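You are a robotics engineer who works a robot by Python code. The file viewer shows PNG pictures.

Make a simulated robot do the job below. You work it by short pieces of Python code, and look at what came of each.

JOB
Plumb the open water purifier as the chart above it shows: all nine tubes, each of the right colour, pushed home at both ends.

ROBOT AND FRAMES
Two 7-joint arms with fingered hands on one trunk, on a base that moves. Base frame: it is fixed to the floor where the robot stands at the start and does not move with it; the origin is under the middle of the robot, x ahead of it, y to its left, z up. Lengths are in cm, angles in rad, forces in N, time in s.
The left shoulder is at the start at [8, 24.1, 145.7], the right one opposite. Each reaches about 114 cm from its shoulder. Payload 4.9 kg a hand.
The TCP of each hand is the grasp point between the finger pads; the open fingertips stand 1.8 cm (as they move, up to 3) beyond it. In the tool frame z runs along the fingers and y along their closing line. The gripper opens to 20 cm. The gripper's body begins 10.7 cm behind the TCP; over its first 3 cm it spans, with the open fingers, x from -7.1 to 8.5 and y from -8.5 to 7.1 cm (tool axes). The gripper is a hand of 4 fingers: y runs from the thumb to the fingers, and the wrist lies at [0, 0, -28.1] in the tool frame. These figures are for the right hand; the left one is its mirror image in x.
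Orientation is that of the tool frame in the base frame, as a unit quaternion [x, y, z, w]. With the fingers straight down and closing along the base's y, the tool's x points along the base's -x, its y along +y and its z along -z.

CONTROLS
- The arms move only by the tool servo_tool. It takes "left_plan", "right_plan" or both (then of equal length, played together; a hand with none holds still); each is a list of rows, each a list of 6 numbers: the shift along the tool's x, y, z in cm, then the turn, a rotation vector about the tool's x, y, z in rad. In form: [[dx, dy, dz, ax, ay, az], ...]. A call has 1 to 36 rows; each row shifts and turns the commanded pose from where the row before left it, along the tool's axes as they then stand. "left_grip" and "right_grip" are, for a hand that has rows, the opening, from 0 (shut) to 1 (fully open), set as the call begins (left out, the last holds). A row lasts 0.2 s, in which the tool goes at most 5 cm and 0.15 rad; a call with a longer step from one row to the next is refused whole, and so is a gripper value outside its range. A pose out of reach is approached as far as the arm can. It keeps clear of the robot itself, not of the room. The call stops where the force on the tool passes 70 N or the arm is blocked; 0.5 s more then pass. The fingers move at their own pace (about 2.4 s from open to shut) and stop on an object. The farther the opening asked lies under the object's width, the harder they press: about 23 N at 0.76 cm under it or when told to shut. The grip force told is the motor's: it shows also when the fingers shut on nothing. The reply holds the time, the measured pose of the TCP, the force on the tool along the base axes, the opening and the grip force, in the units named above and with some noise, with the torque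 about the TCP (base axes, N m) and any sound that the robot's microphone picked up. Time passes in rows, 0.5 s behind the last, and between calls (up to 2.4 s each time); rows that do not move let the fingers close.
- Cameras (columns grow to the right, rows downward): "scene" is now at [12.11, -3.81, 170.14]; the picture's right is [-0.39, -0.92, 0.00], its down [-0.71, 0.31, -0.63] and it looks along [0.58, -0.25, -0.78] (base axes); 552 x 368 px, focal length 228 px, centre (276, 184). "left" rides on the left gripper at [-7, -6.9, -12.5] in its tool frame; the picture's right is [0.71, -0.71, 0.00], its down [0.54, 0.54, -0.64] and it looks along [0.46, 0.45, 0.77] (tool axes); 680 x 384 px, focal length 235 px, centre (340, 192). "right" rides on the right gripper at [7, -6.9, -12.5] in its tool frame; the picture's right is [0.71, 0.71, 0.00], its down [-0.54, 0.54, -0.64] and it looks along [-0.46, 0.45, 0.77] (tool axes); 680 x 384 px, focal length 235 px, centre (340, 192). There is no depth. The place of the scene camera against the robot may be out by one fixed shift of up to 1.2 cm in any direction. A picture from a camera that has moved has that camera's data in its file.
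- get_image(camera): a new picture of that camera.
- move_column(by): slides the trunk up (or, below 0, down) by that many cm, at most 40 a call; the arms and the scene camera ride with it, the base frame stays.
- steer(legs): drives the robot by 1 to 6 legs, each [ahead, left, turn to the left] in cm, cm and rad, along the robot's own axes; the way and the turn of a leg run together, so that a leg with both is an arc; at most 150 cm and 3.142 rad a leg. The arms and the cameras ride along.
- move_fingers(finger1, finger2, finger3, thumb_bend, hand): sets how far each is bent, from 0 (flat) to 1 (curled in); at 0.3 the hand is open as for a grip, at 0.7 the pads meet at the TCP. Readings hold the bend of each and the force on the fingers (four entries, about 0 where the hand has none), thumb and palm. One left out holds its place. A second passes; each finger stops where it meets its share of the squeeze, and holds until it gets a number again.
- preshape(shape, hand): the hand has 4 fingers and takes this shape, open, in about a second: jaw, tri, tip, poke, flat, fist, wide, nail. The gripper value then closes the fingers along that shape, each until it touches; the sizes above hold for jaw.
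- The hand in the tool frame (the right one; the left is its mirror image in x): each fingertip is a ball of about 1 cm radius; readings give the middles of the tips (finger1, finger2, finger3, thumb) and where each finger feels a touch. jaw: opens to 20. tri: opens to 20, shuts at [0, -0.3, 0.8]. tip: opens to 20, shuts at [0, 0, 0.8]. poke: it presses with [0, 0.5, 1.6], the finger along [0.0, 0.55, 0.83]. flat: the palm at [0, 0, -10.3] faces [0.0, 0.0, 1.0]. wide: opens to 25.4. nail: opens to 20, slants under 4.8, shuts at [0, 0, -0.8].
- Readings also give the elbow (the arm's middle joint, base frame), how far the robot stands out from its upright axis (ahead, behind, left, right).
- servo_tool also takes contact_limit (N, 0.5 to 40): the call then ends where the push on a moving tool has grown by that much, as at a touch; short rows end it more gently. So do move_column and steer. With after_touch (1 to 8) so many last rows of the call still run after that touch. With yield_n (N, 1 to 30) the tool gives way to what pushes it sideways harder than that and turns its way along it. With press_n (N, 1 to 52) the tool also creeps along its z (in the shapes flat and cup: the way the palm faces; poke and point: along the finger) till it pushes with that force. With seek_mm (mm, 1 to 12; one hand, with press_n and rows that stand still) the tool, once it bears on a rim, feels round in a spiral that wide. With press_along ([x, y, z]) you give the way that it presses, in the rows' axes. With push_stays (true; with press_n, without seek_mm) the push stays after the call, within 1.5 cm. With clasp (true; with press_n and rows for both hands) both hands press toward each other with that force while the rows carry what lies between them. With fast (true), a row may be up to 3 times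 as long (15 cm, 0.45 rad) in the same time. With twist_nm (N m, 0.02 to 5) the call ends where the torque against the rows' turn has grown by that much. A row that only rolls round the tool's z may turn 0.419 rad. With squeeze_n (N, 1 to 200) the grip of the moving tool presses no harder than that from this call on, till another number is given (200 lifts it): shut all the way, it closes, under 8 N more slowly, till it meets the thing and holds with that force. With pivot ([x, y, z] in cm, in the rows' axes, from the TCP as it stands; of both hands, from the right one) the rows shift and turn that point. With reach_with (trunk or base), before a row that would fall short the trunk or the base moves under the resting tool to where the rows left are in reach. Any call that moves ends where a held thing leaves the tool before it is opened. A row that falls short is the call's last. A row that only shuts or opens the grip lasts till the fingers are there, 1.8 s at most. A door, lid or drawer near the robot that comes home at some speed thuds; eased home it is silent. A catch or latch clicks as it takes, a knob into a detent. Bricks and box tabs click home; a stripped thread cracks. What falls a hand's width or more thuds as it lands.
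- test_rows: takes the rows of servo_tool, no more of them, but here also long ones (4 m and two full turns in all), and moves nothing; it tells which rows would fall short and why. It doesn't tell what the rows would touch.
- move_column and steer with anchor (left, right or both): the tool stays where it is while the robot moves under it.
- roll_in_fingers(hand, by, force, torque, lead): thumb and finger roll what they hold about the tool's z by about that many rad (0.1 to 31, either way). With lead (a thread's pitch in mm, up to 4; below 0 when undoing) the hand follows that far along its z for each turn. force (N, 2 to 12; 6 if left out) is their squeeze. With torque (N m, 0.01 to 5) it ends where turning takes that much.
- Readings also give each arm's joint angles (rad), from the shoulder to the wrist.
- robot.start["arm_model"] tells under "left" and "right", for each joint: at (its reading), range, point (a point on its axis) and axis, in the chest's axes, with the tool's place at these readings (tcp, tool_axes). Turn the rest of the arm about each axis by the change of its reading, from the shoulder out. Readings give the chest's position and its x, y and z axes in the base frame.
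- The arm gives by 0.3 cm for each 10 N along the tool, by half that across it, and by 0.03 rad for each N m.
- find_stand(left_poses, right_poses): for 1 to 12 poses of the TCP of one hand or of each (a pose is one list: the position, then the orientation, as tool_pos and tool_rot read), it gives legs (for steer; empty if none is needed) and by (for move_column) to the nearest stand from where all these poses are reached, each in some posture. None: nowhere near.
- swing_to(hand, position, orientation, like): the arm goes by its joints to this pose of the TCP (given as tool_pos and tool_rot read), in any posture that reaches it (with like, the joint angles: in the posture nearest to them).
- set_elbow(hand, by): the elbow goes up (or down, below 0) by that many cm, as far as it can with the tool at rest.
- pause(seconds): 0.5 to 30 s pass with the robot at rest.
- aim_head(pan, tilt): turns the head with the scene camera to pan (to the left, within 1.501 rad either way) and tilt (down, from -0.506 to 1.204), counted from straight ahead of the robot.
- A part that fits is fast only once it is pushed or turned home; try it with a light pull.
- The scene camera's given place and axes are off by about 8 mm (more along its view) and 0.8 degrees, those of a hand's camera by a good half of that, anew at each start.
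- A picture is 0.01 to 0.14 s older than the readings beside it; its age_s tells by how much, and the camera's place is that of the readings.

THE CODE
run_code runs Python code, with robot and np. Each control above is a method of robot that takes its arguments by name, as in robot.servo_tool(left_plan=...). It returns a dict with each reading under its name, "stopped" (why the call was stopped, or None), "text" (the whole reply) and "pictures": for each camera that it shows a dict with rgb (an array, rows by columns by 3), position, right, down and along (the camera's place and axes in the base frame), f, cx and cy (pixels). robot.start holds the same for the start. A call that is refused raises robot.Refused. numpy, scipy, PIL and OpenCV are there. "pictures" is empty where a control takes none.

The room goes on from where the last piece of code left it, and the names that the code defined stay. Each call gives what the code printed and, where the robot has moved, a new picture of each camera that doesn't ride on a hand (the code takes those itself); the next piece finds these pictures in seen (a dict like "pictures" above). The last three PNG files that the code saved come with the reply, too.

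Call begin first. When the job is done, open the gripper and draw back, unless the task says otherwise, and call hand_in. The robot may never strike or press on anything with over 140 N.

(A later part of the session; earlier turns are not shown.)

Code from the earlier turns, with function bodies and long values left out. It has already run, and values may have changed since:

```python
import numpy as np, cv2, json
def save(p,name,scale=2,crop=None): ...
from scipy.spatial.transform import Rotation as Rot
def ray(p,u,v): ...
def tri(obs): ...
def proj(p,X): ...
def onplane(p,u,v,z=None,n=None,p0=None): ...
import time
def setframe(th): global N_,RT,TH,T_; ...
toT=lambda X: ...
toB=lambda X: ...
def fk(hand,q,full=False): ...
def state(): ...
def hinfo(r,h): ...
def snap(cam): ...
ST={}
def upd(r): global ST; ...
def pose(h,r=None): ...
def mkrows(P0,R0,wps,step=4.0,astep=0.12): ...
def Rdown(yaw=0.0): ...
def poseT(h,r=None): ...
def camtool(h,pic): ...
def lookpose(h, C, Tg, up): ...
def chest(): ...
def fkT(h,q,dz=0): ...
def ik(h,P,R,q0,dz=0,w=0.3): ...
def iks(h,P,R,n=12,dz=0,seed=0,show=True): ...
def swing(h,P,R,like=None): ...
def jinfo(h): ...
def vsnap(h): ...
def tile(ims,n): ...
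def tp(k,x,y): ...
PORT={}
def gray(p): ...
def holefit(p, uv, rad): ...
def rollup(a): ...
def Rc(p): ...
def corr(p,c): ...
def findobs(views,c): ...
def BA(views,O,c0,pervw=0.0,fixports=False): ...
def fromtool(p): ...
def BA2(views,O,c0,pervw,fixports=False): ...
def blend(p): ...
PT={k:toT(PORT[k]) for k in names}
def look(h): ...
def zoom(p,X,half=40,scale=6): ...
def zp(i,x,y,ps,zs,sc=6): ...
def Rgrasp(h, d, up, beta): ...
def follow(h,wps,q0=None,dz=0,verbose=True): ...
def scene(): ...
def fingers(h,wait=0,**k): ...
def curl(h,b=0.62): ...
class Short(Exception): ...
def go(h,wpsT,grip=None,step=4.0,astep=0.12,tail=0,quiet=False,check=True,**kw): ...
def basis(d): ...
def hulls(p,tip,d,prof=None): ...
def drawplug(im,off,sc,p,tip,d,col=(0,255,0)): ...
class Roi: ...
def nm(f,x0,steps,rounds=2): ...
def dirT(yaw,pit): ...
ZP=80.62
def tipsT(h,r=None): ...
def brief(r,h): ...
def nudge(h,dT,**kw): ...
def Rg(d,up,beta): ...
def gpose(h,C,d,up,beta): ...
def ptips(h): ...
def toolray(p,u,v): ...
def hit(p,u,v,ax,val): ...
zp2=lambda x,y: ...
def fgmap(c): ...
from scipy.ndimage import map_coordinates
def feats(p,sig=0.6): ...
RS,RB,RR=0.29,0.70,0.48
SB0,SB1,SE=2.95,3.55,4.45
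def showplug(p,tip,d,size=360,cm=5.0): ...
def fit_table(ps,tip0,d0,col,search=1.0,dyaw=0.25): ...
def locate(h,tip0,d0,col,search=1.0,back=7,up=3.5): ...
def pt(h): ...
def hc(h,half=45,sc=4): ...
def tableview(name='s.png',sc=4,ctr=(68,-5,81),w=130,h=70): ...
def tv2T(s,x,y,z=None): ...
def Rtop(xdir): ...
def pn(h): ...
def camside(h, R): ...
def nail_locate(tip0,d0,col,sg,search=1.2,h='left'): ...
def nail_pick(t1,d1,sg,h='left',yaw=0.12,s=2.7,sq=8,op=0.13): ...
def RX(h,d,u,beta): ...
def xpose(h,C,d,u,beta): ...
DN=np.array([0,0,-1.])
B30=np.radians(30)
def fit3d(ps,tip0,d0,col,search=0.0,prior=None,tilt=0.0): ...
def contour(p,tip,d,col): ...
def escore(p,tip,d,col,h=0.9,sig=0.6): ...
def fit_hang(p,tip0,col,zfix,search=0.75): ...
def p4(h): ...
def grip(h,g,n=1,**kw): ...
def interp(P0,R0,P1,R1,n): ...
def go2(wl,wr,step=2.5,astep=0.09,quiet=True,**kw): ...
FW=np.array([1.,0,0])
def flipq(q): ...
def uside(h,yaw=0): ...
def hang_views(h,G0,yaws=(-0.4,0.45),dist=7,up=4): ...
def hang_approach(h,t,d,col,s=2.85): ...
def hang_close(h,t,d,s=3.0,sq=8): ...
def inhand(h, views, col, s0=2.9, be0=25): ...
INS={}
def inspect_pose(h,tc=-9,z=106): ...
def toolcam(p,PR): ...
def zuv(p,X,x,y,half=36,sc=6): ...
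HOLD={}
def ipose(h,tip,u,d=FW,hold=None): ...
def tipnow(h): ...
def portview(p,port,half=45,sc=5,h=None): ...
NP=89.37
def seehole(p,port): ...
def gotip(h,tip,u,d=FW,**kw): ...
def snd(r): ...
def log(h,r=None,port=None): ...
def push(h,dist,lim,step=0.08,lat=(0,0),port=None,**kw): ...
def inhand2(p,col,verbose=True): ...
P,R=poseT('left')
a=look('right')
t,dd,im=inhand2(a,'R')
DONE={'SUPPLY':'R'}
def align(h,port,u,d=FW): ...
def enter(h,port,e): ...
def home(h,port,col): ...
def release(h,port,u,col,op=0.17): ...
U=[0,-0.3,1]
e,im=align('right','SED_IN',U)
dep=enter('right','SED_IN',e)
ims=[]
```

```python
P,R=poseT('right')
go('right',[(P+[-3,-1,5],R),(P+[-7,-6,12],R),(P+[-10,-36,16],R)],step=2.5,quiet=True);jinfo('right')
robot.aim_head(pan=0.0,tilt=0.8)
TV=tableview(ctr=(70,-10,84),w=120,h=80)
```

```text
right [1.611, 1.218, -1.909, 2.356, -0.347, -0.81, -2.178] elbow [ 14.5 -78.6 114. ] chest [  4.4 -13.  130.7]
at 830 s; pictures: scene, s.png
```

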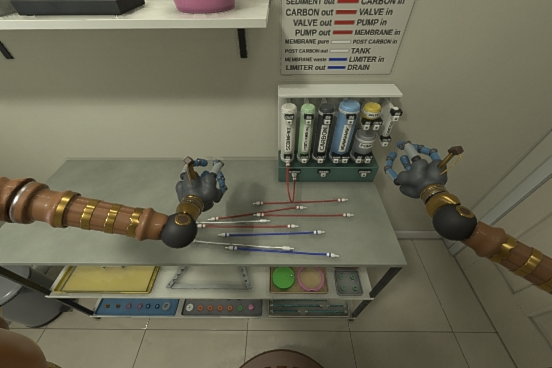

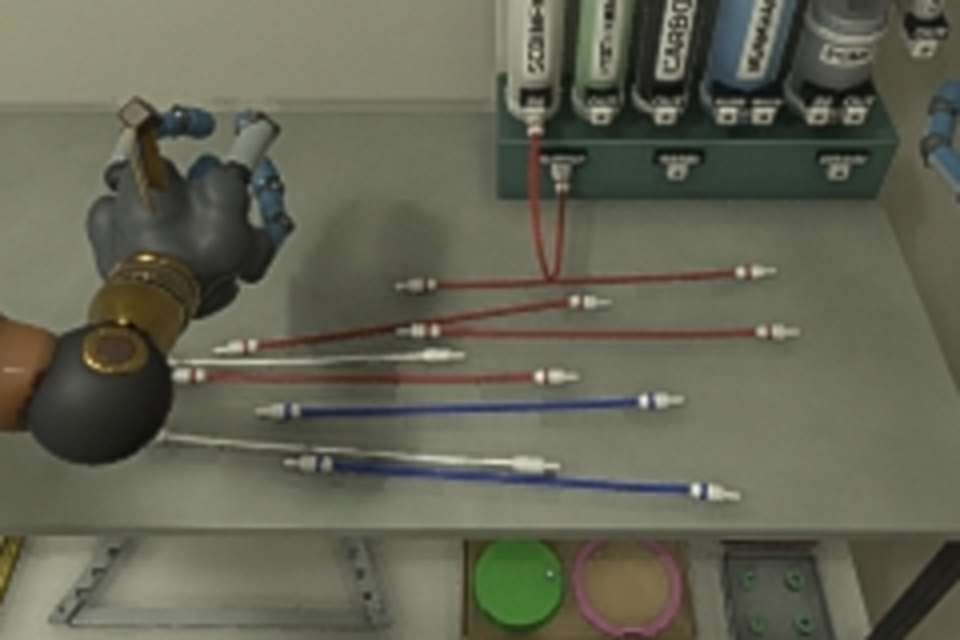

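```python
def basepos(): return toT([*ST['robot x, y, heading'][:2],0])[:2].round(1),ST['robot x, y, heading'][2]
go('right',xpose('right',[62,-52,108],[1,0,-1],[0,-1,0.3],B30),quiet=True)
go('left',xpose('left',[62,22,108],[1,0,-1],[0,1,0.3],B30),quiet=True)
upd(robot.steer(legs=[[-6,-9,0]]));print(basepos())
def to_nail():
    upd(robot.preshape(shape='nail',hand='left'));upd(robot.servo_tool(left_plan=[[0]*6],left_grip=0.14,squeeze_n=8));upd(robot.pause(seconds=1.5))
tip0=np.array([68.7,33.2,ZP]);d0=np.array([0,1.,0])
wp=[(np.array([64,22,104.]),Rtop([1,0,0])),(np.array([66,28,96.]),Rtop([0,1,0]))]
follow('left',wp)
go('left',wp[:1],quiet=True);to_nail();go('left',wp[1:],quiet=True);jinfo('left')
t1,d1,im0=nail_locate(tip0,d0,'W',1)
save(np.hstack([im0,cv2.resize(snap('left')['rgb'],(638,360))]),'l.png',1)
```

```text
(array([ -1.6, -22.1]), -0.252)
[ 64.  22. 104.] [ 1.15  1.69 -1.66  1.74  1.68 -1.47 -0.99] 0.0 [ 27.  41. 136.]
[66. 28. 96.] [ 1.15  1.58 -1.73  1.59  1.58 -1.41  0.44] 0.0 [ 27.  41. 131.]
left [1.077, 1.861, -2.04, 1.611, 1.876, -1.11, 0.386] elbow [ 29.7  38.5 141.8] chest [ -1.5 -22.1 130.6]
plug [68.51 32.81 80.62] [0.048 0.999 0.   ] score 0.92
at 853 s; pictures: scene, l.png
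```

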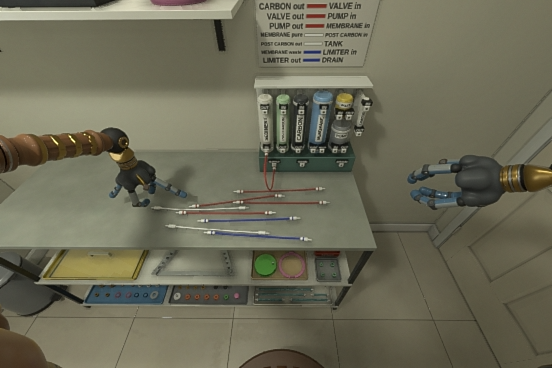

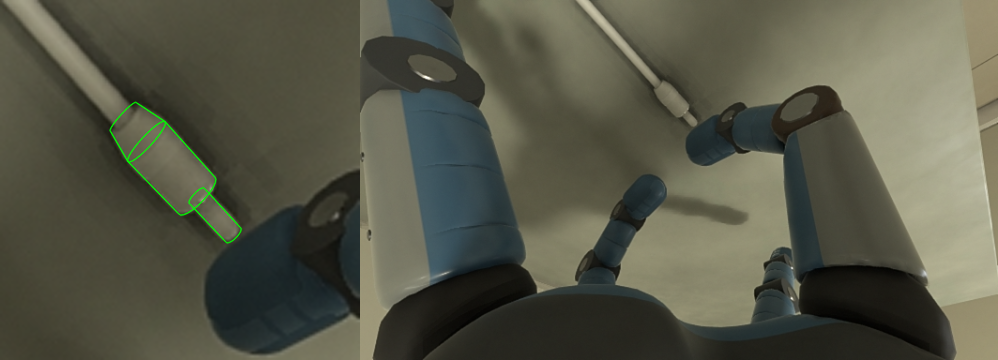

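```python
RH=Rot.from_rotvec([-np.radians(40),0,0]).as_matrix()@Rtop([1,0,0])
HP=np.array([73,-10,124.])
def held_nail():
    f=ST['left_finger forces'];return f[1]>3 and f[4]>3 and ST['left_grip_width']>0.6
def lift_hang(far):
    P,R=poseT('left');far=np.array(far,float);v=far-P;v[2]=0
    Rm=Rot.from_matrix([R,RH]).mean().as_matrix()
    go('left',[(P+v*0.15+[0,0,13],R),(P+v*0.45+[0,0,27],Rm),(P+v*0.75+[0,0,41],RH)],step=1.6,astep=0.06,quiet=True)
    go('left',(HP,RH),step=1.0,quiet=True);upd(robot.pause(seconds=4));pn('left')
ims=nail_pick(t1,d1,1,yaw=0.33,op=0.16)
if held_nail():
    lift_hang([68.7,-8,80])
    s=scene();ims.append(zoom(s,toB([66,-10,108]),75,2.4)[0])
save(tile(ims,4),'l.png',1)
```

```text
left t 857.9 posT [68.37 30.1  80.14] F [-0.1  0.5 -0.4] ff [0.0, 0.1, 0.0, 0.1, 0.0, 0.0] STOP
   > stopped in row 9 (left hand): the force on the tool changed by as much as was asked; the commanded pose now lies on the row's line, as far along as the tool got
w 3.22 gf 0.1 f2 [-0.04  2.59 -0.85] th [-0.05 -2.62 -0.77] N [0.0, 0.1, 0.0, 0.1, 0.0, 0.0] F [-0.1  0.5 -0.4] z 80.14
w 1.2 gf 7.9 f2 [ 0.16  1.56 -0.91] th [ 0.   -1.43 -0.9 ] N [3.6, 5.1, 3.5, 0.0, 5.1, 0.1] F [ 0.5 -0.4  7.1] z 80.48
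w 1.17 gf 7.4 f2 [ 0.02  1.61 -0.88] th [ 0.04 -1.41 -0.91] N [0.0, 5.9, 0.1, 0.1, 5.8, 0.0] F [ 0.7  0.1 -0.2] z 83.17
w 0.96 gf 8.1 f2 [ 0.02  1.41 -0.84] th [ 0.04 -1.32 -0.77] N [0.0, 5.7, 0.1, 0.1, 5.7, 0.1] F [ 0.2 -0.5  0.2] z 124.11
at 881 s; pictures: scene, l.png
```

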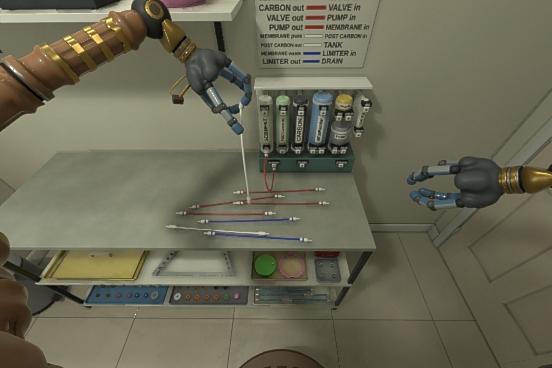

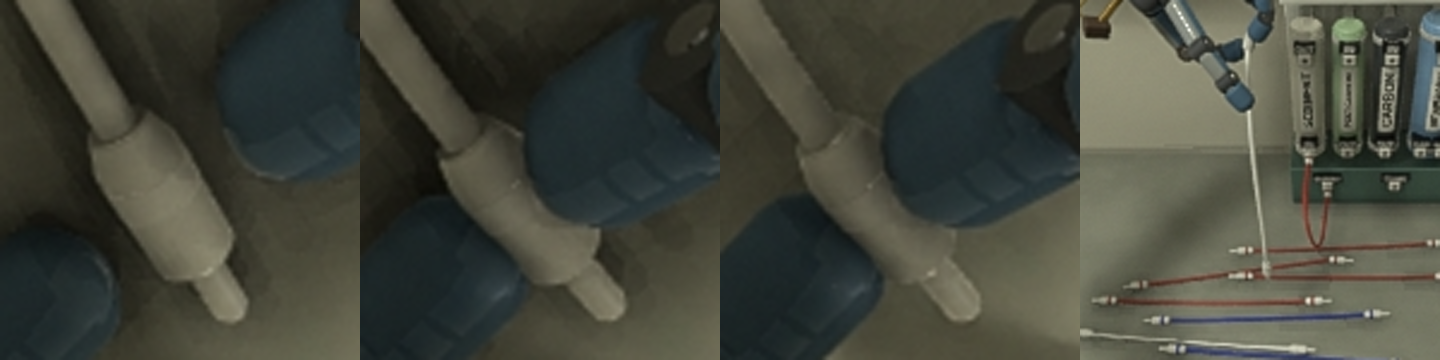

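```python
def hang_find(h,G0,col,rng=2.0):
    grip(h,0.3)
    u=uside(h);go(h,xpose(h,G0+u*18+[0,0,8],DN,u,B30),quiet=True)
    ps=hang_views(h,G0,dist=8)
    tip0=G0+3*DN;g=np.arange(-rng,rng+0.01,0.3)
    cs=sorted((tip0+[i,j,k] for i in g for j in g for k in g[np.abs(g)<1.6]),key=lambda t:-sum(escore(p,toB(t),DN,col,2.2,1.3) for p in ps))
    top=[]
    for c in cs:
        if all(np.linalg.norm(c-o)>0.7 for o in top): top.append(c)
        if len(top)==4:break
    t,d,sc,ims=max((fit3d(ps,c,DN,col,prior=lambda t,dd:1.0*(1+dd[2])) for c in top),key=lambda r:r[2]);print('hanging',t.round(2),d.round(3),round(sc,2))
    return t,d,ims,ps
t0=time.time()
t4,d4,ims,ps=hang_find('right',np.array([64,-11,92.4]),'W');print(time.time()-t0);jinfo('right')
save(np.hstack(ims+[cv2.resize(p['rgb'][60:300,220:460],(360,360)) for p in ps]),'r.png',1)
```

```text
hanging [ 64.03 -10.14  89.58] [ 0.003 -0.08  -0.997] 0.41
26.840728759765625
right [0.482, 1.56, -1.763, 1.475, 2.066, -1.136, -1.969] elbow [ 47.6 -63.3 129.7] chest [ -1.2 -21.9 131. ]
at 895 s; pictures: scene, r.png
```

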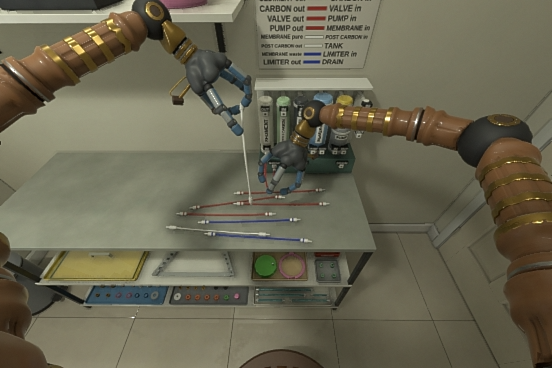

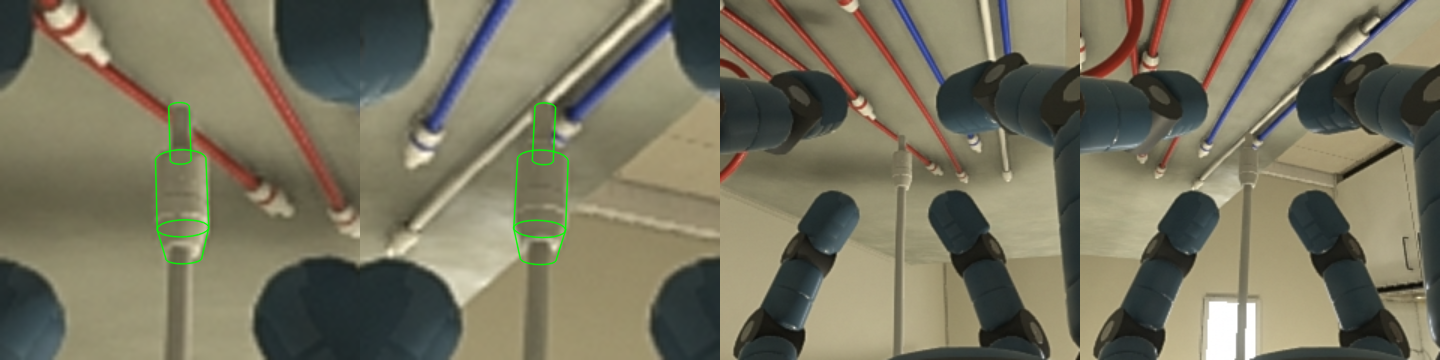

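```python
t5,d5,im=hang_approach('right',t4,d4,'W',s=3.0)
ims=[im]
if np.linalg.norm(t5-t4)<0.6: ims+=hang_close('right',t5,d5,s=3.0)
save(np.hstack(ims),'r.png',1)
```

```text
refit [64.15 -8.89 89.54] [-0.004 -0.019 -1.   ] 0.56 grip centre off [-0.08  1.09  0.1 ]
at 902 s; pictures: scene, r.png
```

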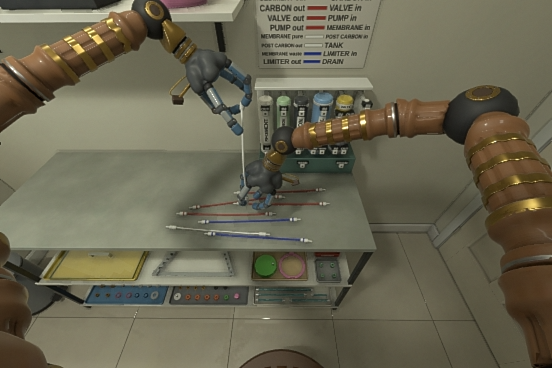

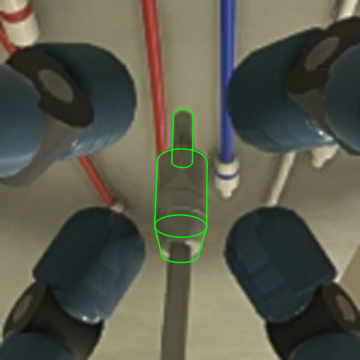

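```python
BH=np.radians(33)
def hpose(h,G,d):
    dd=np.array([d[0]*0.7,0,-1.]);return xpose(h,G,dd,uside(h),BH)
def hang_refit(h,t,d,col,zc,s=3.0):
    upd(robot.pause(seconds=1.5));p=look(h)
    pr=lambda t_,dd:2*((t_-2.2*dd)[2]-zc)**2+3*(1-dd@d)
    t2,d2,sc,ims=fit3d([p],t,d,col,search=0.75,prior=pr);off=t2-s*d2-tipsT(h).mean(0)
    print('refit',t2.round(2),d2.round(3),round(sc,2),'grip centre off',off.round(2));return t2,d2,off,ims[0]
zc=(t4-2.2*d4)[2]
go('right',hpose('right',t4-3*d4,d4),quiet=True,step=0.5,astep=0.03)
t5,d5,off,im=hang_refit('right',t4,d4,'W',zc);ims=[im];print(poseT('left')[0])
if np.linalg.norm(off)>0.3:
    go('right',hpose('right',t5-3*d5,d5),quiet=True,step=0.4)
    t5,d5,off,im=hang_refit('right',t5,d5,'W',zc);ims.append(im)
save(np.hstack(ims),'r.png',1)
```

```text
refit [64.18 -9.85 89.49] [-0.009  0.011 -1.   ] 0.59 grip centre off [ 0.15 -0.19 -0.16]
[ 72.923  -9.813 124.08 ]
at 906 s; pictures: scene, r.png
```

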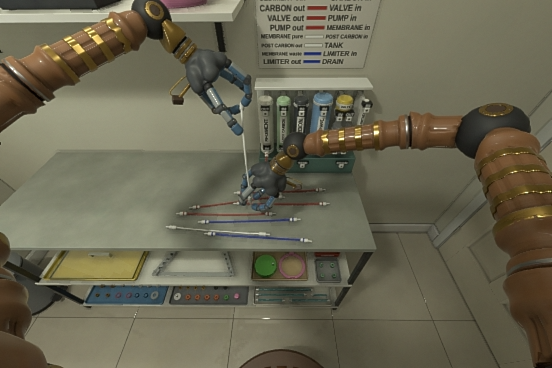

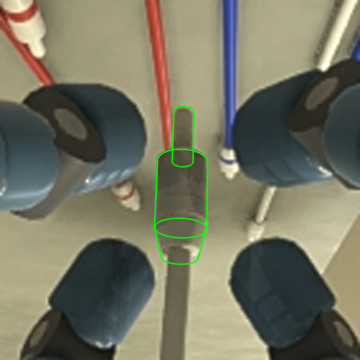

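```python
def hang_close(h,t,d,s=2.95,sq=8):
    go(h,hpose(h,t-s*d,d),step=0.4,quiet=True)
    grip(h,0.125,squeeze_n=sq);ims=[hc(h)]
    grip(h,0,n=3,squeeze_n=sq);upd(robot.pause(seconds=1));p4(h);ims.append(hc(h))
    return ims
def held4(h):
    f=ST[h+'_finger forces'];return min(f[0],f[1],f[2],f[4])>3 and 0.7<ST[h+'_grip_width']<1.5
def swap():
    Bm=xpose('right',[68,-15,104],[1,0,-1],[0,-1,0],B30);Bh=xpose('right',[74,-13,124],FW,[0,-1,1],B30)
    go2([([70,4,113],RH),([68,5,105],RH),([66,-5,97],RH)],[None,Bm,Bh])
    go('left',([66,-8,96],RH),step=1.0,quiet=True);pn('left')
    grip('left',0.2)
    go('left',([64,16,102],RH),step=2.5,quiet=True)
    upd(robot.preshape(shape='jaw',hand='left'));grip('left',0.3);p4('right')
ims=hang_close('right',t5,d5)
if held4('right'):
    swap()
    t4,d4,ims2,ps=hang_find('left',np.array([64.3,-13.8,94.6]),'W');ims+=ims2
save(np.hstack(ims),'r.png',1)
```

```text
w 1.13 gf 7.7 [[1.49, 0.0, 0.79], [-0.02, 1.51, 0.78], [-1.45, 0.0, 0.75], [-0.05, -1.38, 0.77]] N [5.5, 7.5, 7.2, 0.1, 7.8, 0.0] F [-0.2 -0.7 -0.5]
w 0.84 gf 8.0 f2 [ 0.    1.37 -0.77] th [-0.04 -1.35 -0.78] N [0.1, 6.6, 0.0, 0.0, 6.5, 0.0] F [0.3 0.1 0.5] z 95.87
w 1.14 gf 8.1 [[1.34, -0.07, 0.79], [0.04, 1.46, 0.78], [-1.45, 0.0, 0.75], [-0.05, -1.38, 0.77]] N [6.9, 7.9, 6.8, 0.0, 7.8, 0.1] F [ 0.1 -0.2 -0.3]
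hanging [ 62.53 -14.44  92.3 ] [-0.057  0.027 -0.998] 0.36
at 938 s; pictures: scene, r.png
```

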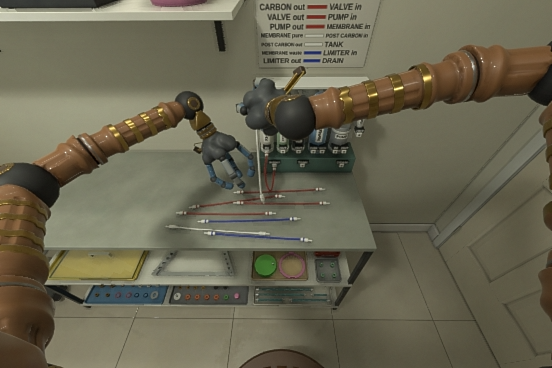

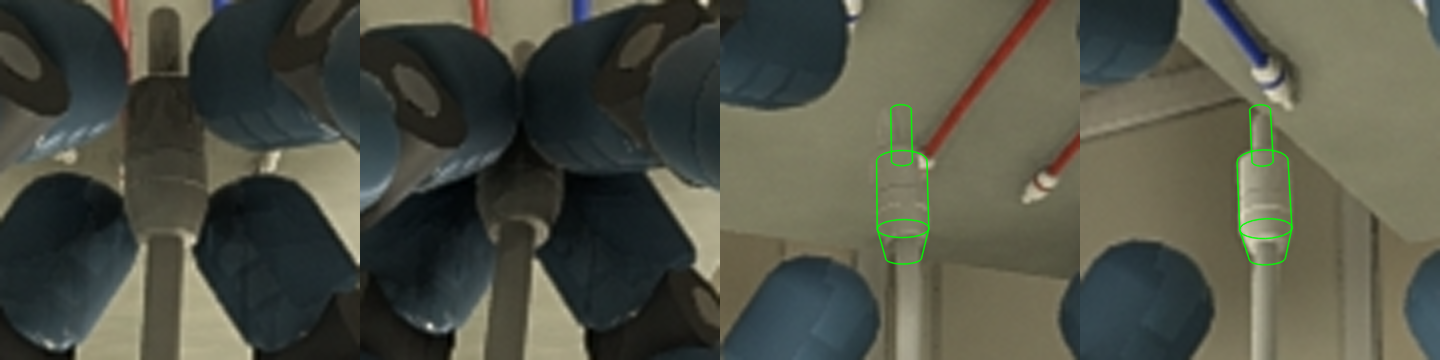

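```python
def hang_approach(h,t,d,col,s=2.95):
    u=uside(h);G=t-s*d;zc=(t-2.2*d)[2]
    go(h,[hpose(h,G+u*7+[0,0,4],d)],quiet=True,step=2.5,astep=0.08)
    go(h,[hpose(h,G+[0,0,3.5]+0.3*u,d)],quiet=True,step=1.2)
    go(h,[hpose(h,G,d)],quiet=True,step=0.8,grip=0.22)
    for i in range(3):
        t,d,off,im=hang_refit(h,t,d,col,zc,s)
        if np.linalg.norm(off)<0.35 or np.linalg.norm(off)>1.6: break
        go(h,hpose(h,t-s*d,d),quiet=True,step=0.4)
    return t,d,off,im
t5,d5,off,im=hang_approach('left',t4,d4,'W');save(im,'l.png',1)
```

```text
refit [ 62.18 -14.65  92.29] [-0.135 -0.023 -0.991] 0.42 grip centre off [ 0.15  0.12 -0.16]
at 945 s; pictures: scene, l.png
```

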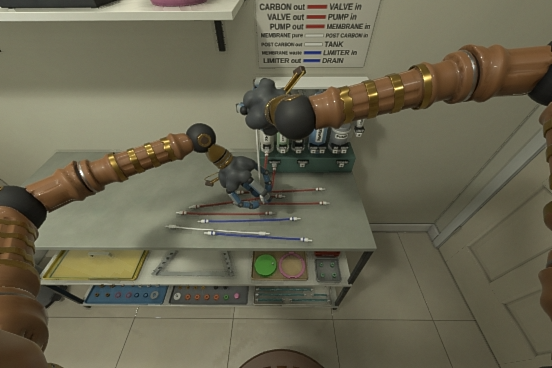

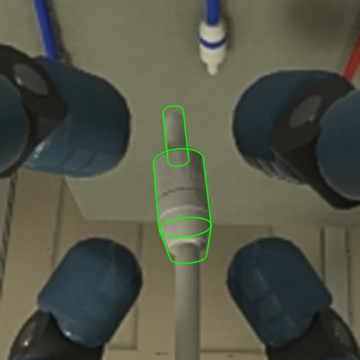

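```python
ims=hang_close('left',t5,d5)
def face(tl,tr,z=108,n=70):
    P,R=poseT('left')
    wl=[xpose('left',[64,P[1]+4,103],[1,0,-1],[0,1,0.3],B30),xpose('left',[66,P[1]+5,z],FW,[0,1,1.5],np.radians(15)),xpose('left',[n,tl,z],FW,[0,1,2],np.radians(12))]
    wr=[xpose('right',[71,-21,120],FW,[0,-1,1],np.radians(22)),xpose('right',[68,P[1]-14,z+3],FW,[0,-1,1.5],np.radians(15)),xpose('right',[n,tr,z],FW,[0,-1,2],np.radians(12))]
    go2(wl,wr,step=2.0,astep=0.08);p4('left');p4('right');jinfo('left');jinfo('right')
def measure(h,col):
    t,dd,im=inhand2(look(h),col);HOLD[h]=(t,dd);return im
if held4('left'):
    face(-21,-40,z=106,n=73)
    ims+=[measure('left','W'),measure('right','W')]
save(np.hstack(ims),'l.png',1)
```

```text
w 1.1 gf 7.7 [[-1.48, 0.02, 0.74], [0.01, 1.48, 0.83], [1.34, -0.16, 0.79], [0.0, -1.33, 0.83]] N [7.0, 7.8, 7.8, 0.0, 6.8, 0.1] F [ 0.4 -0.1 -0.1]
w 1.13 gf 8.3 [[-1.55, 0.01, 0.77], [0.01, 1.48, 0.83], [1.39, 0.04, 0.7], [0.0, -1.33, 0.83]] N [6.9, 6.3, 6.2, 0.0, 7.1, 0.0] F [-0.6 -0.8  0.2]
w 1.09 gf 7.6 [[1.34, -0.07, 0.79], [0.04, 1.46, 0.78], [-1.45, 0.0, 0.75], [-0.05, -1.38, 0.77]] N [6.6, 7.5, 6.8, 0.0, 7.5, 0.0] F [-0.1  0.7  0.3]
left [0.572, 1.353, -1.937, 2.169, -0.209, -1.543, -1.714] elbow [ 44.5  22.4 120. ] chest [ -1.3 -22.1 131.1]
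right [0.778, 1.766, -2.257, 2.299, -0.244, -1.382, -1.262] elbow [ 40.  -74.9 137.2] chest [ -1.3 -22.1 131.1]
left hold s 3.16 beta [15.8  0.2] off 0.03 tip [-0.62 -0.58  3.83] score 4.15
right hold s 2.98 beta [17.   1.8] off -0.03 tip [ 0.63 -0.57  3.62] score 3.46
at 958 s; pictures: scene, l.png
```

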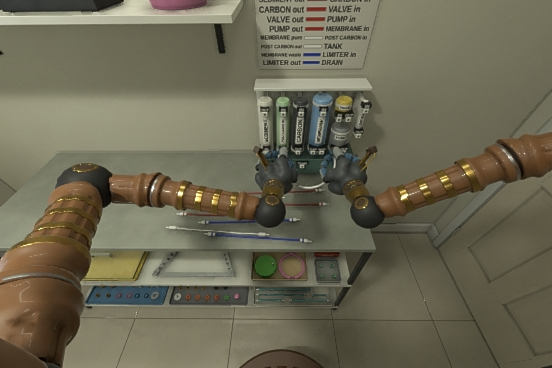

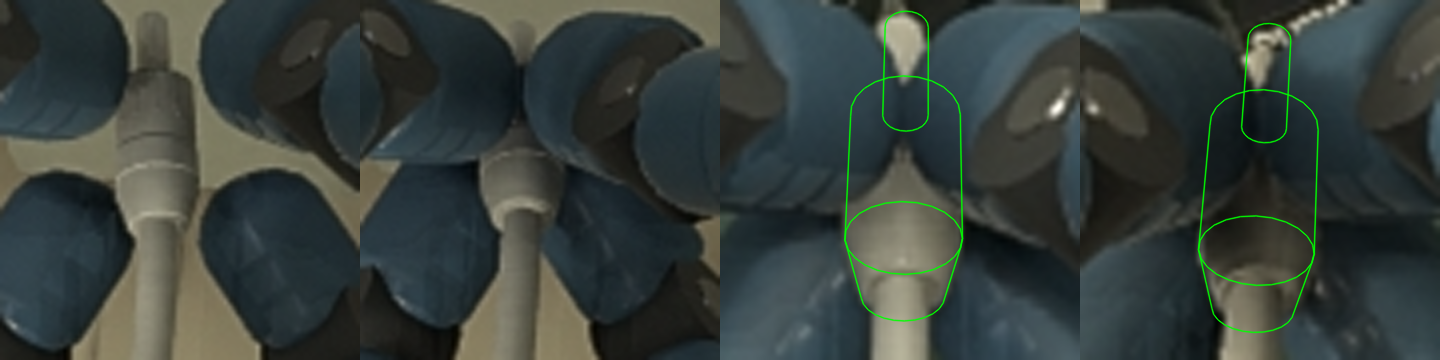

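```python
def insert(h,port,u,col,d=FW):
    e,im=align(h,port,u,d);ims=[im]
    dep=enter(h,port,e)
    if 0.3<dep<0.6:
        F_=toT(ST[h+'_wrist_force']);push(h,0.4,6,lat=np.clip(F_[1:]*0.03,-0.08,0.08),port=port);dep=tipnow(h)[0][0]-NP
    if dep>0.6 and home(h,port,col): ims.append(release(h,port,u,col))
    else: print('NOT DONE, depth',dep);ims.append(zoom(snap(h),(338,160),45,4)[0])
    return ims
U=[0,0,1]
go2([ipose('left',[80,-22.2,99],U),ipose('left',PT['PC_OUT']-[4.5,0,0],U)],[ipose('right',[79,-41,101],[0,-1,2]),ipose('right',[82,-41,96],[0,-1,2])],step=1.5)
ims=[measure('left','W'),measure('right','W')]
save(np.hstack(ims+[portview(look('left'),'PC_OUT',45,4,'left')]),'l.png',1)
```

```text
left hold s 3.16 beta [13.9 -2.4] off -0.04 tip [-0.69 -0.41  3.87] score 4.04
right hold s 2.69 beta [10.2 -1.1] off 0.03 tip [ 0.28 -0.38  3.42] score 3.5
at 962 s; pictures: scene, l.png
```

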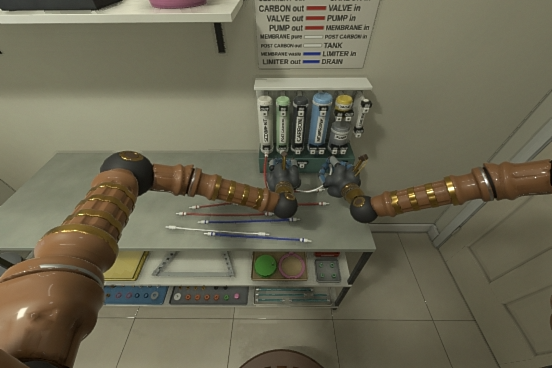

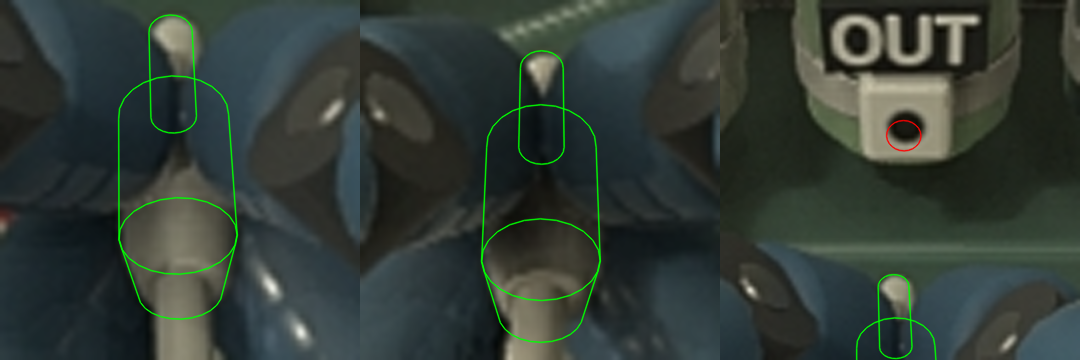

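```python
dd=HOLD['left'][1]+np.array([0.015,-0.02,0]);HOLD['left']=(np.array([-0.63,-0.48,3.86]),dd/np.linalg.norm(dd))
save(np.hstack(insert('left','PC_OUT',U,'W')),'l.png',1)
```

```text
PC_OUT hole off [ 0.   -0.09  0.08] 97 0.39 hole-tip [ 1.44 -0.08  0.03] F [-1.2 -0.9 -0.2]
depth 0.72 lat [-0.24  0.08] F [-2.8  0.3 -0.3] N [6.8, 8.6, 8.1, 0.0, 7.4, 0.0] tipsz [0.68 0.83 0.75 0.83] []
depth 0.98 lat [-0.09  0.04] F [-3.1 -0.5  1.6] N [12.8, 14.6, 13.7, 0.0, 13.5, 0.1] tipsz [0.68 0.79 0.9  0.68] []
depth 1.12 lat [-0.21  0.04] F [-4.8  0.9 -1.4] N [13.1, 14.7, 13.8, 0.1, 13.5, 0.1] tipsz [0.68 0.79 0.9  0.68] []
depth 1.34 lat [-0.16  0.07] F [-7.   1.2  0.3] N [13.8, 15.5, 14.0, 0.1, 13.5, 0.1] tipsz [0.68 0.79 0.9  0.68] []
depth 1.38 lat [-0.21  0.05] F [-10.1   2.6   0.7] N [14.6, 16.4, 14.6, 0.0, 13.9, 0.0] tipsz [0.68 0.79 0.79 0.68] []
depth 1.64 lat [-0.24  0.01] F [-9.1  2.2  0.3] N [14.7, 16.2, 14.7, 0.0, 14.3, 0.0] tipsz [0.68 0.79 0.79 0.68] ['heard: snap']
depth 1.84 lat [-0.18  0.02] F [-10.8   2.9  -0.8] N [14.9, 16.6, 14.9, 0.0, 14.1, 0.0] tipsz [0.68 0.79 0.79 0.68] []
depth 1.71 lat [-0.07  0.05] F [3.7 1.2 0.5] N [12.9, 14.0, 13.8, 0.1, 12.9, 0.0] tipsz [0.72 0.79 0.79 0.68] []
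depth 1.69 lat [-0.04  0.05] F [6.2 0.5 0.5] N [12.3, 13.6, 13.6, 0.0, 13.5, 0.0] tipsz [0.72 0.79 0.65 0.79] []
PULL 6.2 ok True
seen depth [ 1.43 -0.01  0.  ] 0.5
at 984 s; pictures: scene, l.png
```

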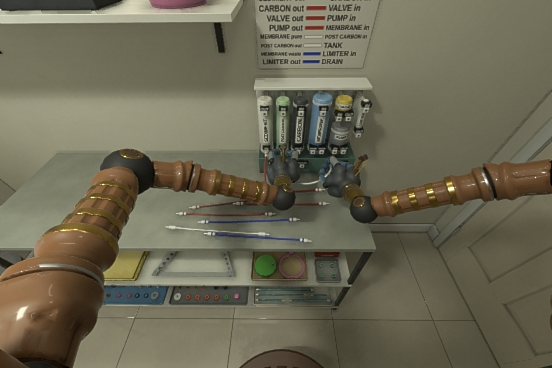

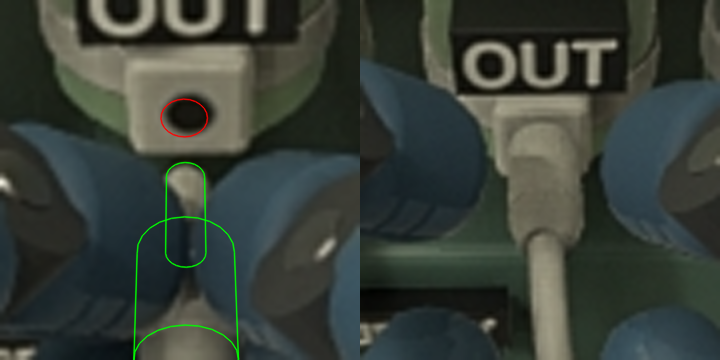

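```python
def retreat(h,pts,lim=6):
    P,R=poseT(h)
    r=go(h,[(P+np.array(p,float),R) for p in pts[:2]],step=0.5,quiet=True,contact_limit=lim)
    if r['stopped']: raise Short('retreat touched something')
    if len(pts)>2: go(h,[(P+np.array(p,float),R) for p in pts[2:]],step=2.5,quiet=True)
retreat('left',[(-3,0,4),(-7,3,11),(-10,32,15)])
U=[0,0,1]
go('right',[ipose('right',[81,-35,91],[0,-0.3,1]),ipose('right',PT['TANK']-[4.5,0,-1],U)],step=1.2,quiet=True);jinfo('right')
ims=[measure('right','W')]
save(np.hstack(ims+[portview(look('right'),'TANK',45,4,'right')]),'r.png',1)
```

```text
right [0.476, 1.333, -2.267, 1.705, -0.316, -1.391, -1.749] elbow [ 45.7 -62.7 117.9] chest [ -1.4 -21.8 131. ]
right hold s 3.05 beta [24.8 -0.8] off 0.05 tip [ 0.86 -0.9   3.55] score 3.9
at 1004 s; pictures: scene, r.png
```

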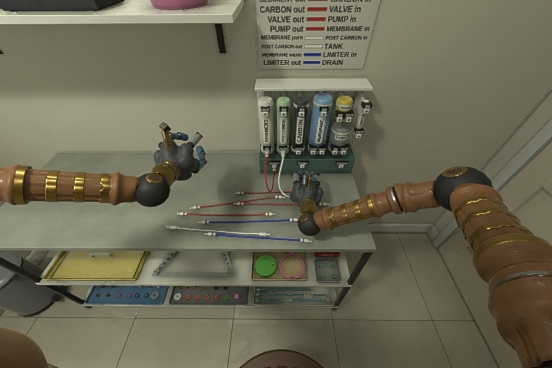

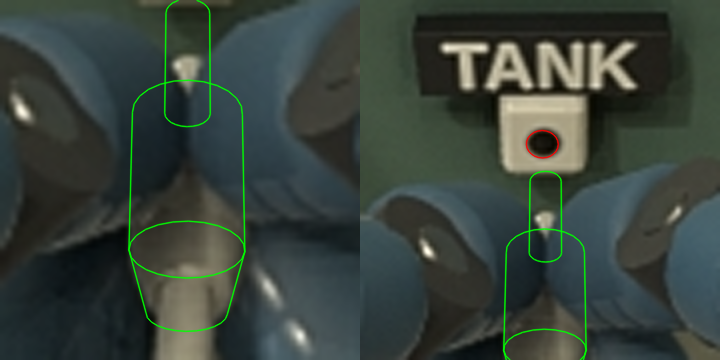

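```python
def inhand2(p,col,verbose=True,pol=1,bmax=0.42):
    h=p['hand'];q=toolcam(p,p['tool']);ctr=p['tips'].mean(0)
    c=cv2.GaussianBlur(p['rgb'].astype(np.float32),(0,0),0.6);mx=c.max(2)+10
    Y=(c[...,0]-c[...,2])/mx;Lg=np.log(c[...,1]+15);ft=feats(p)
    if col=='B': Y=np.where(ft['B']>0.3,0.2,Y)
    Y=np.clip(Y,-0.2,0.1)/0.3
    cd=np.array([1 if h=='right' else -1,-1,0])/2**.5;ce=np.cross([0,0,1.],cd)
    S=lambda im,uv:map_coordinates(im,uv[:,::-1].T,order=1,mode='nearest')
    def un(x):
        dd=np.array([0,0,1.])+x[1]*cd+x[2]*ce;dd/=np.linalg.norm(dd);return ctr+x[0]*dd+x[3]*ce,dd
    def f(x,hh=0.9):
        t,d=un(x);O=q['position'];n=np.cross(d,t-O);n/=np.linalg.norm(n);v=np.cross(d,n);v*=np.sign(v@(O-t))
        def ed(X,N,im,sc):
            uv=proj(q,X);g=proj(q,X+0.05*N)-uv;g/=np.linalg.norm(g,axis=1,keepdims=True)
            return np.tanh((S(im,uv-hh*g)-S(im,uv+hh*g))/sc).mean()
        ring=lambda ph:np.outer(np.cos(ph),v)+np.outer(np.sin(ph),n)
        ph=np.linspace(-0.9,0.9,7);tot=0
        tot+=2*pol*ed(t+RS*0.85*ring(ph),d+0.5*ring(ph),Lg,0.5)
        s=np.linspace(3.65,4.35,6);r=np.linspace(0.69,0.5,6)
        for sg in(1,-1):
            X=t-np.outer(s,d)+np.outer(r,sg*n);tot+=0.5*ed(X,sg*n,Y,0.4)+0.3*abs(ed(X,sg*n,Lg,0.3))
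            p2=sg*np.linspace(1.6,2.3,5);X=t-SE*d+RR*ring(p2);tot+=0.4*ed(X,ring(p2),Y,0.4)+0.3*abs(ed(X,ring(p2),Lg,0.3))
        if col!='W':
            tot+=ed(t-SB1*d+RB*ring(ph),-d,ft[col],0.3)
            tot+=ed(t-SE*d+0.31*ring(ph*1.4),ring(ph*1.4),ft[col],0.3)
        return -tot+3*x[3]**2+3*x[2]**2+0.5*(x[0]-2.95)**2
    cand=sorted(([s,b,0,0] for s in np.arange(2.4,3.5,0.1) for b in np.arange(-0.08,bmax,0.04)),key=lambda x:f(x,1.3))[:4]
    x,v=min((nm(f,c_,[.06,.03,.02,.04]) for c_ in cand),key=lambda r:r[1]);t,dd=un(x)
    if verbose: print(h,'hold s',x[0].round(2),'beta',np.degrees(np.arctan(x[1:3])).round(1),'off',x[3].round(2),'tip',t.round(2),'score',round(-v,2))
    im,off=zoom(q,ctr+[0,0,0.6],32,5.625);return t,dd,drawplug(im,np.array(off),5.625,q,t,dd)
ims=[measure('right','W')]
if abs(HOLD['right'][0][1]+0.33)<0.2: ims+=insert('right','TANK',U,'W')
save(np.hstack(ims),'r.png',1)
```

```text
right hold s 2.86 beta [ 8.7 -1.2] off 0.06 tip [ 0.25 -0.32  3.58] score 3.98
TANK hole off [ 0.   -0.04  0.01] 114 0.39 hole-tip [ 1.55 -0.05  0.07] F [-0.6 -0.7 -0.9]
depth 0.55 lat [-0.15 -0.07] F [ 0.5 -0.4  1.4] N [7.3, 7.1, 6.9, 0.0, 8.1, 0.0] tipsz [0.79 0.74 0.77 0.77] ['stopped in row 15 (right hand): the force on the tool changed by as mu']
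depth 0.86 lat [-0.15  0.09] F [-3.  -0.2  0.8] N [7.4, 7.3, 6.9, 0.0, 8.3, 0.0] tipsz [0.79 0.74 0.71 0.77] []
depth 0.94 lat [-0.04  0.05] F [-4.8 -0.2  0.6] N [14.4, 14.4, 13.9, 0.0, 15.2, 0.1] tipsz [0.7  0.74 0.65 0.68] []
depth 1.15 lat [-0.11 -0.13] F [-8.2  0.2  1. ] N [15.0, 14.9, 14.1, 0.0, 15.6, 0.1] tipsz [0.7  0.74 0.67 0.68] []
depth 1.16 lat [-0.14 -0.03] F [-10.1  -0.1   0.9] N [15.4, 15.1, 14.3, 0.1, 16.0, 0.0] tipsz [0.7  0.74 0.67 0.68] []
depth 1.52 lat [-0.04  0.01] F [-9.7 -0.9  1. ] N [14.9, 15.2, 14.3, 0.0, 15.7, 0.0] tipsz [0.7  0.74 0.67 0.68] ['heard: snap']
depth 1.69 lat [-0.04 -0.05] F [-10.2  -0.6   1.5] N [15.1, 15.6, 14.2, 0.0, 16.0, 0.0] tipsz [0.7  0.74 0.67 0.68] []
depth 1.61 lat [-0.07 -0.04] F [ 1.8  0.3 -0.2] N [13.3, 14.0, 13.7, 0.1, 14.6, 0.0] tipsz [0.7  0.74 0.7  0.68] []
depth 1.59 lat [-0.07 -0.02] F [ 5.1  1.1 -0.1] N [13.0, 13.3, 13.3, 0.0, 14.1, 0.0] tipsz [0.7  0.74 0.7  0.68] []
PULL 5.1 ok True
seen depth [ 1.37 -0.01  0.01] 0.46
at 1030 s; pictures: scene, r.png
```

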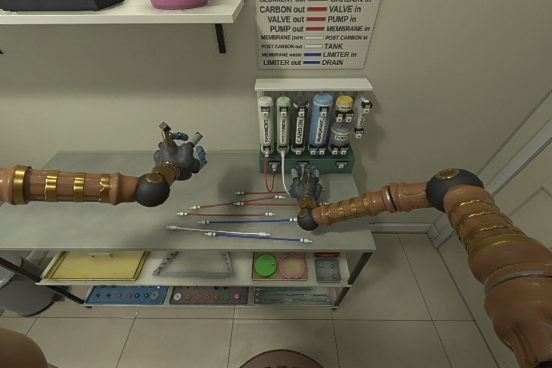

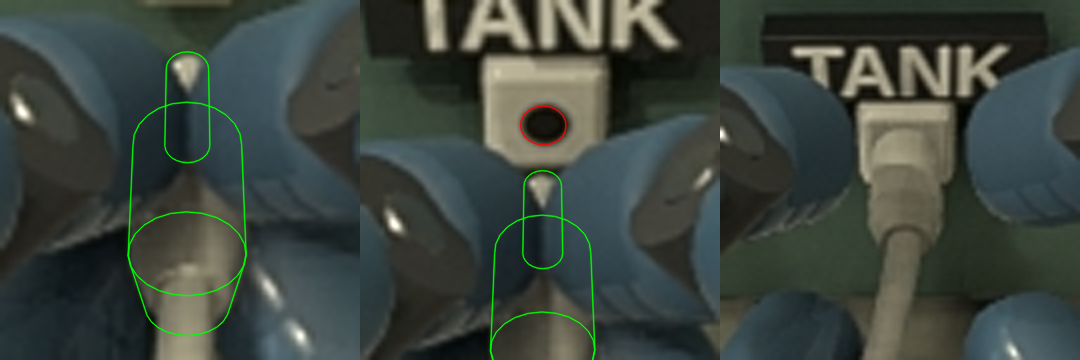

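```python
retreat('right',[(-3,-2,3),(-8,-7,9),(-14,-20,22)])
def park_right(): go('right',xpose('right',[60,-56,110],[1,0,-1],[0,-1,0.3],B30),quiet=True)
def park_left(): go('left',([62,24,106],Rtop([1,0,0])),quiet=True)
park_right();park_left()
TV=tableview(ctr=(68,-10,84),w=120,h=70)
```

```text
at 1047 s; pictures: scene, s.png
```

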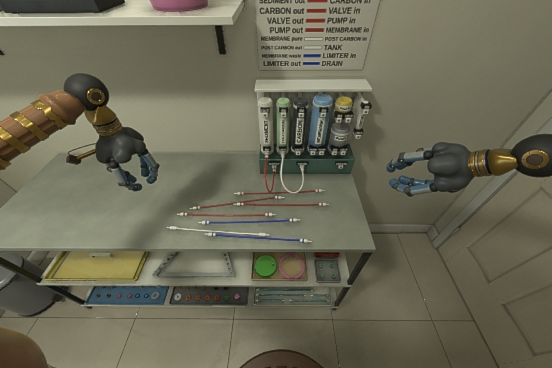

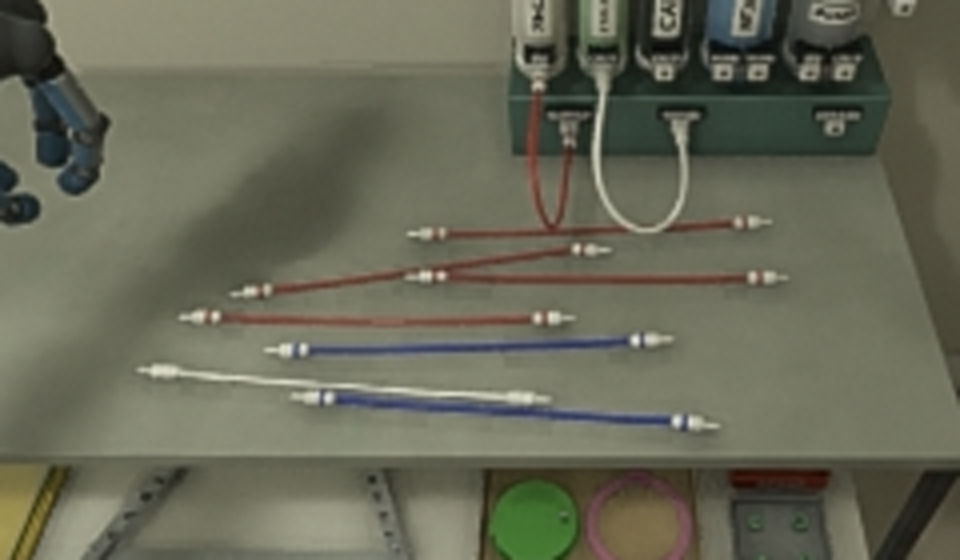

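```python
def pick_tube(tip0,near,col,search=1.2):
    d0=tip0-near;d0[2]=0;d0/=np.linalg.norm(d0)
    to_nail()
    go('left',(np.array([tip0[0],tip0[1],96.]),Rtop(d0)),quiet=True)
    return nail_locate(tip0,d0,col,1,search)
tip0=tv2T(TV,230,294);far=tv2T(TV,611,250);print(tip0,far)
t1,d1,im0=pick_tube(tip0,tv2T(TV,272,290),'R')
ims=[im0]+nail_pick(t1,d1,1,yaw=0.17,op=0.14)
save(np.hstack(ims),'l.png',1)
```

```text
[69.206 17.407 80.62 ] [ 75.188 -23.148  80.62 ]
plug [69.01 17.29 80.62] [-0.164  0.986  0.   ] score 0.81
left t 1063.4 posT [69.7  14.59 80.26] F [ 0.3 -0.   0.3] ff [0.0, 0.0, 0.1, 0.0, 0.0, 0.0] STOP
   > stopped in row 9 (left hand): the force on the tool changed by as much as was asked; the commanded pose now lies on the row's line, as far along as the tool got
w 2.82 gf 0.2 f2 [-0.03  2.44 -0.76] th [ 0.04 -2.39 -0.73] N [0.0, 0.0, 0.1, 0.0, 0.0, 0.0] F [ 0.3 -0.   0.3] z 80.26
w 0.71 gf 4.6 f2 [-0.04  1.45 -0.67] th [ 0.01 -1.46 -0.73] N [2.0, 4.7, 1.9, 0.1, 4.6, 0.0] F [-0.5  0.2  4.1] z 80.52
w 0.71 gf 5.1 f2 [-0.04  1.45 -0.67] th [ 0.01 -1.46 -0.73] N [0.0, 4.7, 0.0, 0.0, 4.7, 0.0] F [-0.5 -0.3 -0.9] z 83.25
at 1069 s; pictures: scene, l.png
```

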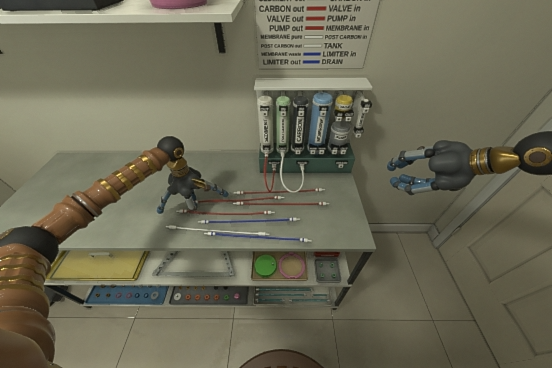

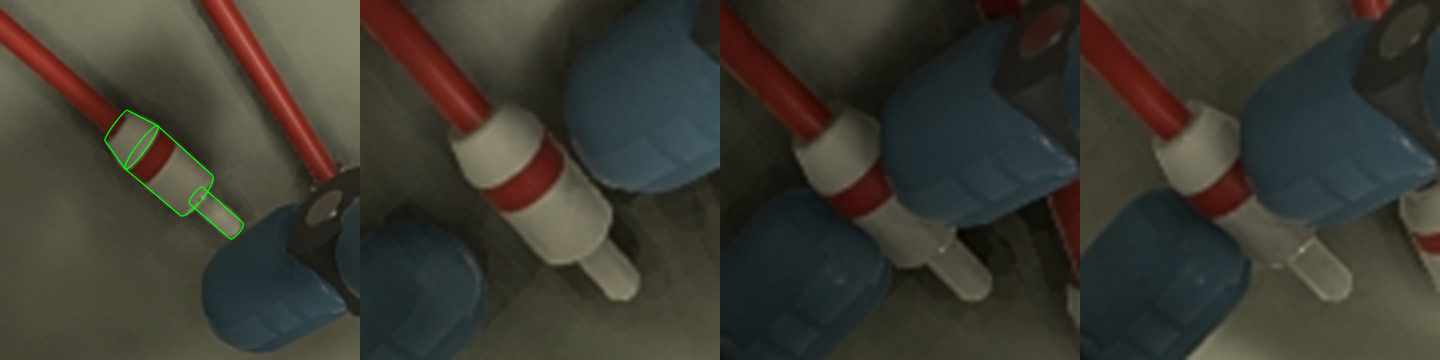

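```python
def drag(far,tmin=-7):
    P,R=poseT('left');dt=max(0,tmin-far[1])
    if dt>0: go('left',(P+[0,dt,1.5],R),step=1.5,quiet=True)
    pn('left');return np.array([min(far[0],72),far[1]+dt,80])
def held_nail():
    f=ST['left_finger forces'];return f[1]>2.5 and f[4]>2.5
lift_hang(drag(far))
if held_nail():
    t4,d4,ims,ps=hang_find('right',np.array([64,-10.3,92.6]),'R')
    t5,d5,off,im=hang_approach('right',t4,d4,'R');save(np.hstack(ims+[im]),'r.png',1)
```

```text
w 0.7 gf 5.3 f2 [-0.04  1.45 -0.67] th [ 0.01 -1.46 -0.73] N [0.0, 4.5, 0.0, 0.0, 4.6, 0.1] F [ 0.6  0.4 -0.2] z 84.81
w 0.64 gf 8.5 f2 [-0.02  1.28 -0.83] th [ 0.01 -1.35 -0.81] N [0.0, 6.7, 0.0, 0.1, 6.9, 0.0] F [-0.4  0.4 -0.4] z 124.09
hanging [ 65.85 -12.3   88.01] [-0.033 -0.033 -0.999] 0.42
refit [ 66.72 -11.74  88.01] [-0.021 -0.062 -0.998] 0.28 grip centre off [ 0.74  0.71 -0.12]
refit [ 65.69 -12.45  88.04] [-0.083 -0.082 -0.993] 0.3 grip centre off [-0.93 -0.64  0.17]
right t 1118.8 posT [ 66.85 -12.06  91.46] F [-0.8  0.1 -0.3] ff [0.0, 0.0, 0.0, 0.0, 0.0, 0.0] STOP
   > stopped in row 1 (left hand): the held thing left the tool; the commanded pose is now the measured one
right [0.452, 1.571, -1.915, 1.632, 1.88, -0.71, -1.358] elbow [ 48.1 -61.8 129.5] chest [ -1.2 -21.8 130.8]
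Traceback (most recent call last):
  File "code101", line 11, in <module>
    t5,d5,off,im=hang_approach('right',t4,d4,'R');save(np.hstack(ims+[im]),'r.png',1)
                 ~~~~~~~~~~~~~^^^^^^^^^^^^^^^^^^^
  File "code93", line 10, in hang_approach
    go(h,hpose(h,t-s*d,d),quiet=True,step=0.4)
    ~~^^^^^^^^^^^^^^^^^^^^^^^^^^^^^^^^^^^^^^^^
  File "code31", line 19, in go
    if check and (short or (r['stopped'] and not kw)): jinfo(h);raise Short(r['stopped'] or 'short')
                                                                ^^^^^^^^^^^^^^^^^^^^^^^^^^^^^^^^^^^^
Short: stopped in row 1 (left hand): the held thing left the tool; the commanded pose is now the measured one
at 1119 s; pictures: scene
```

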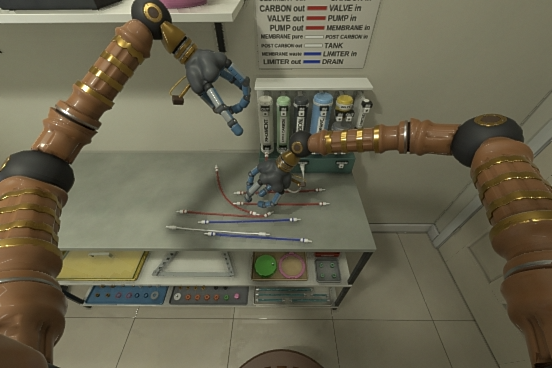

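```python
r=upd(robot.pause(seconds=2));print(snd(r))
grip('right',0.3)
P,R=poseT('right');go('right',[(P+[0,-3,10],R)],quiet=True,step=1.5);park_right()
grip('left',0.14);park_left()
TV=tableview(ctr=(68,-5,84),w=120,h=70)
```

```text
[]
at 1131 s; pictures: scene, s.png
```

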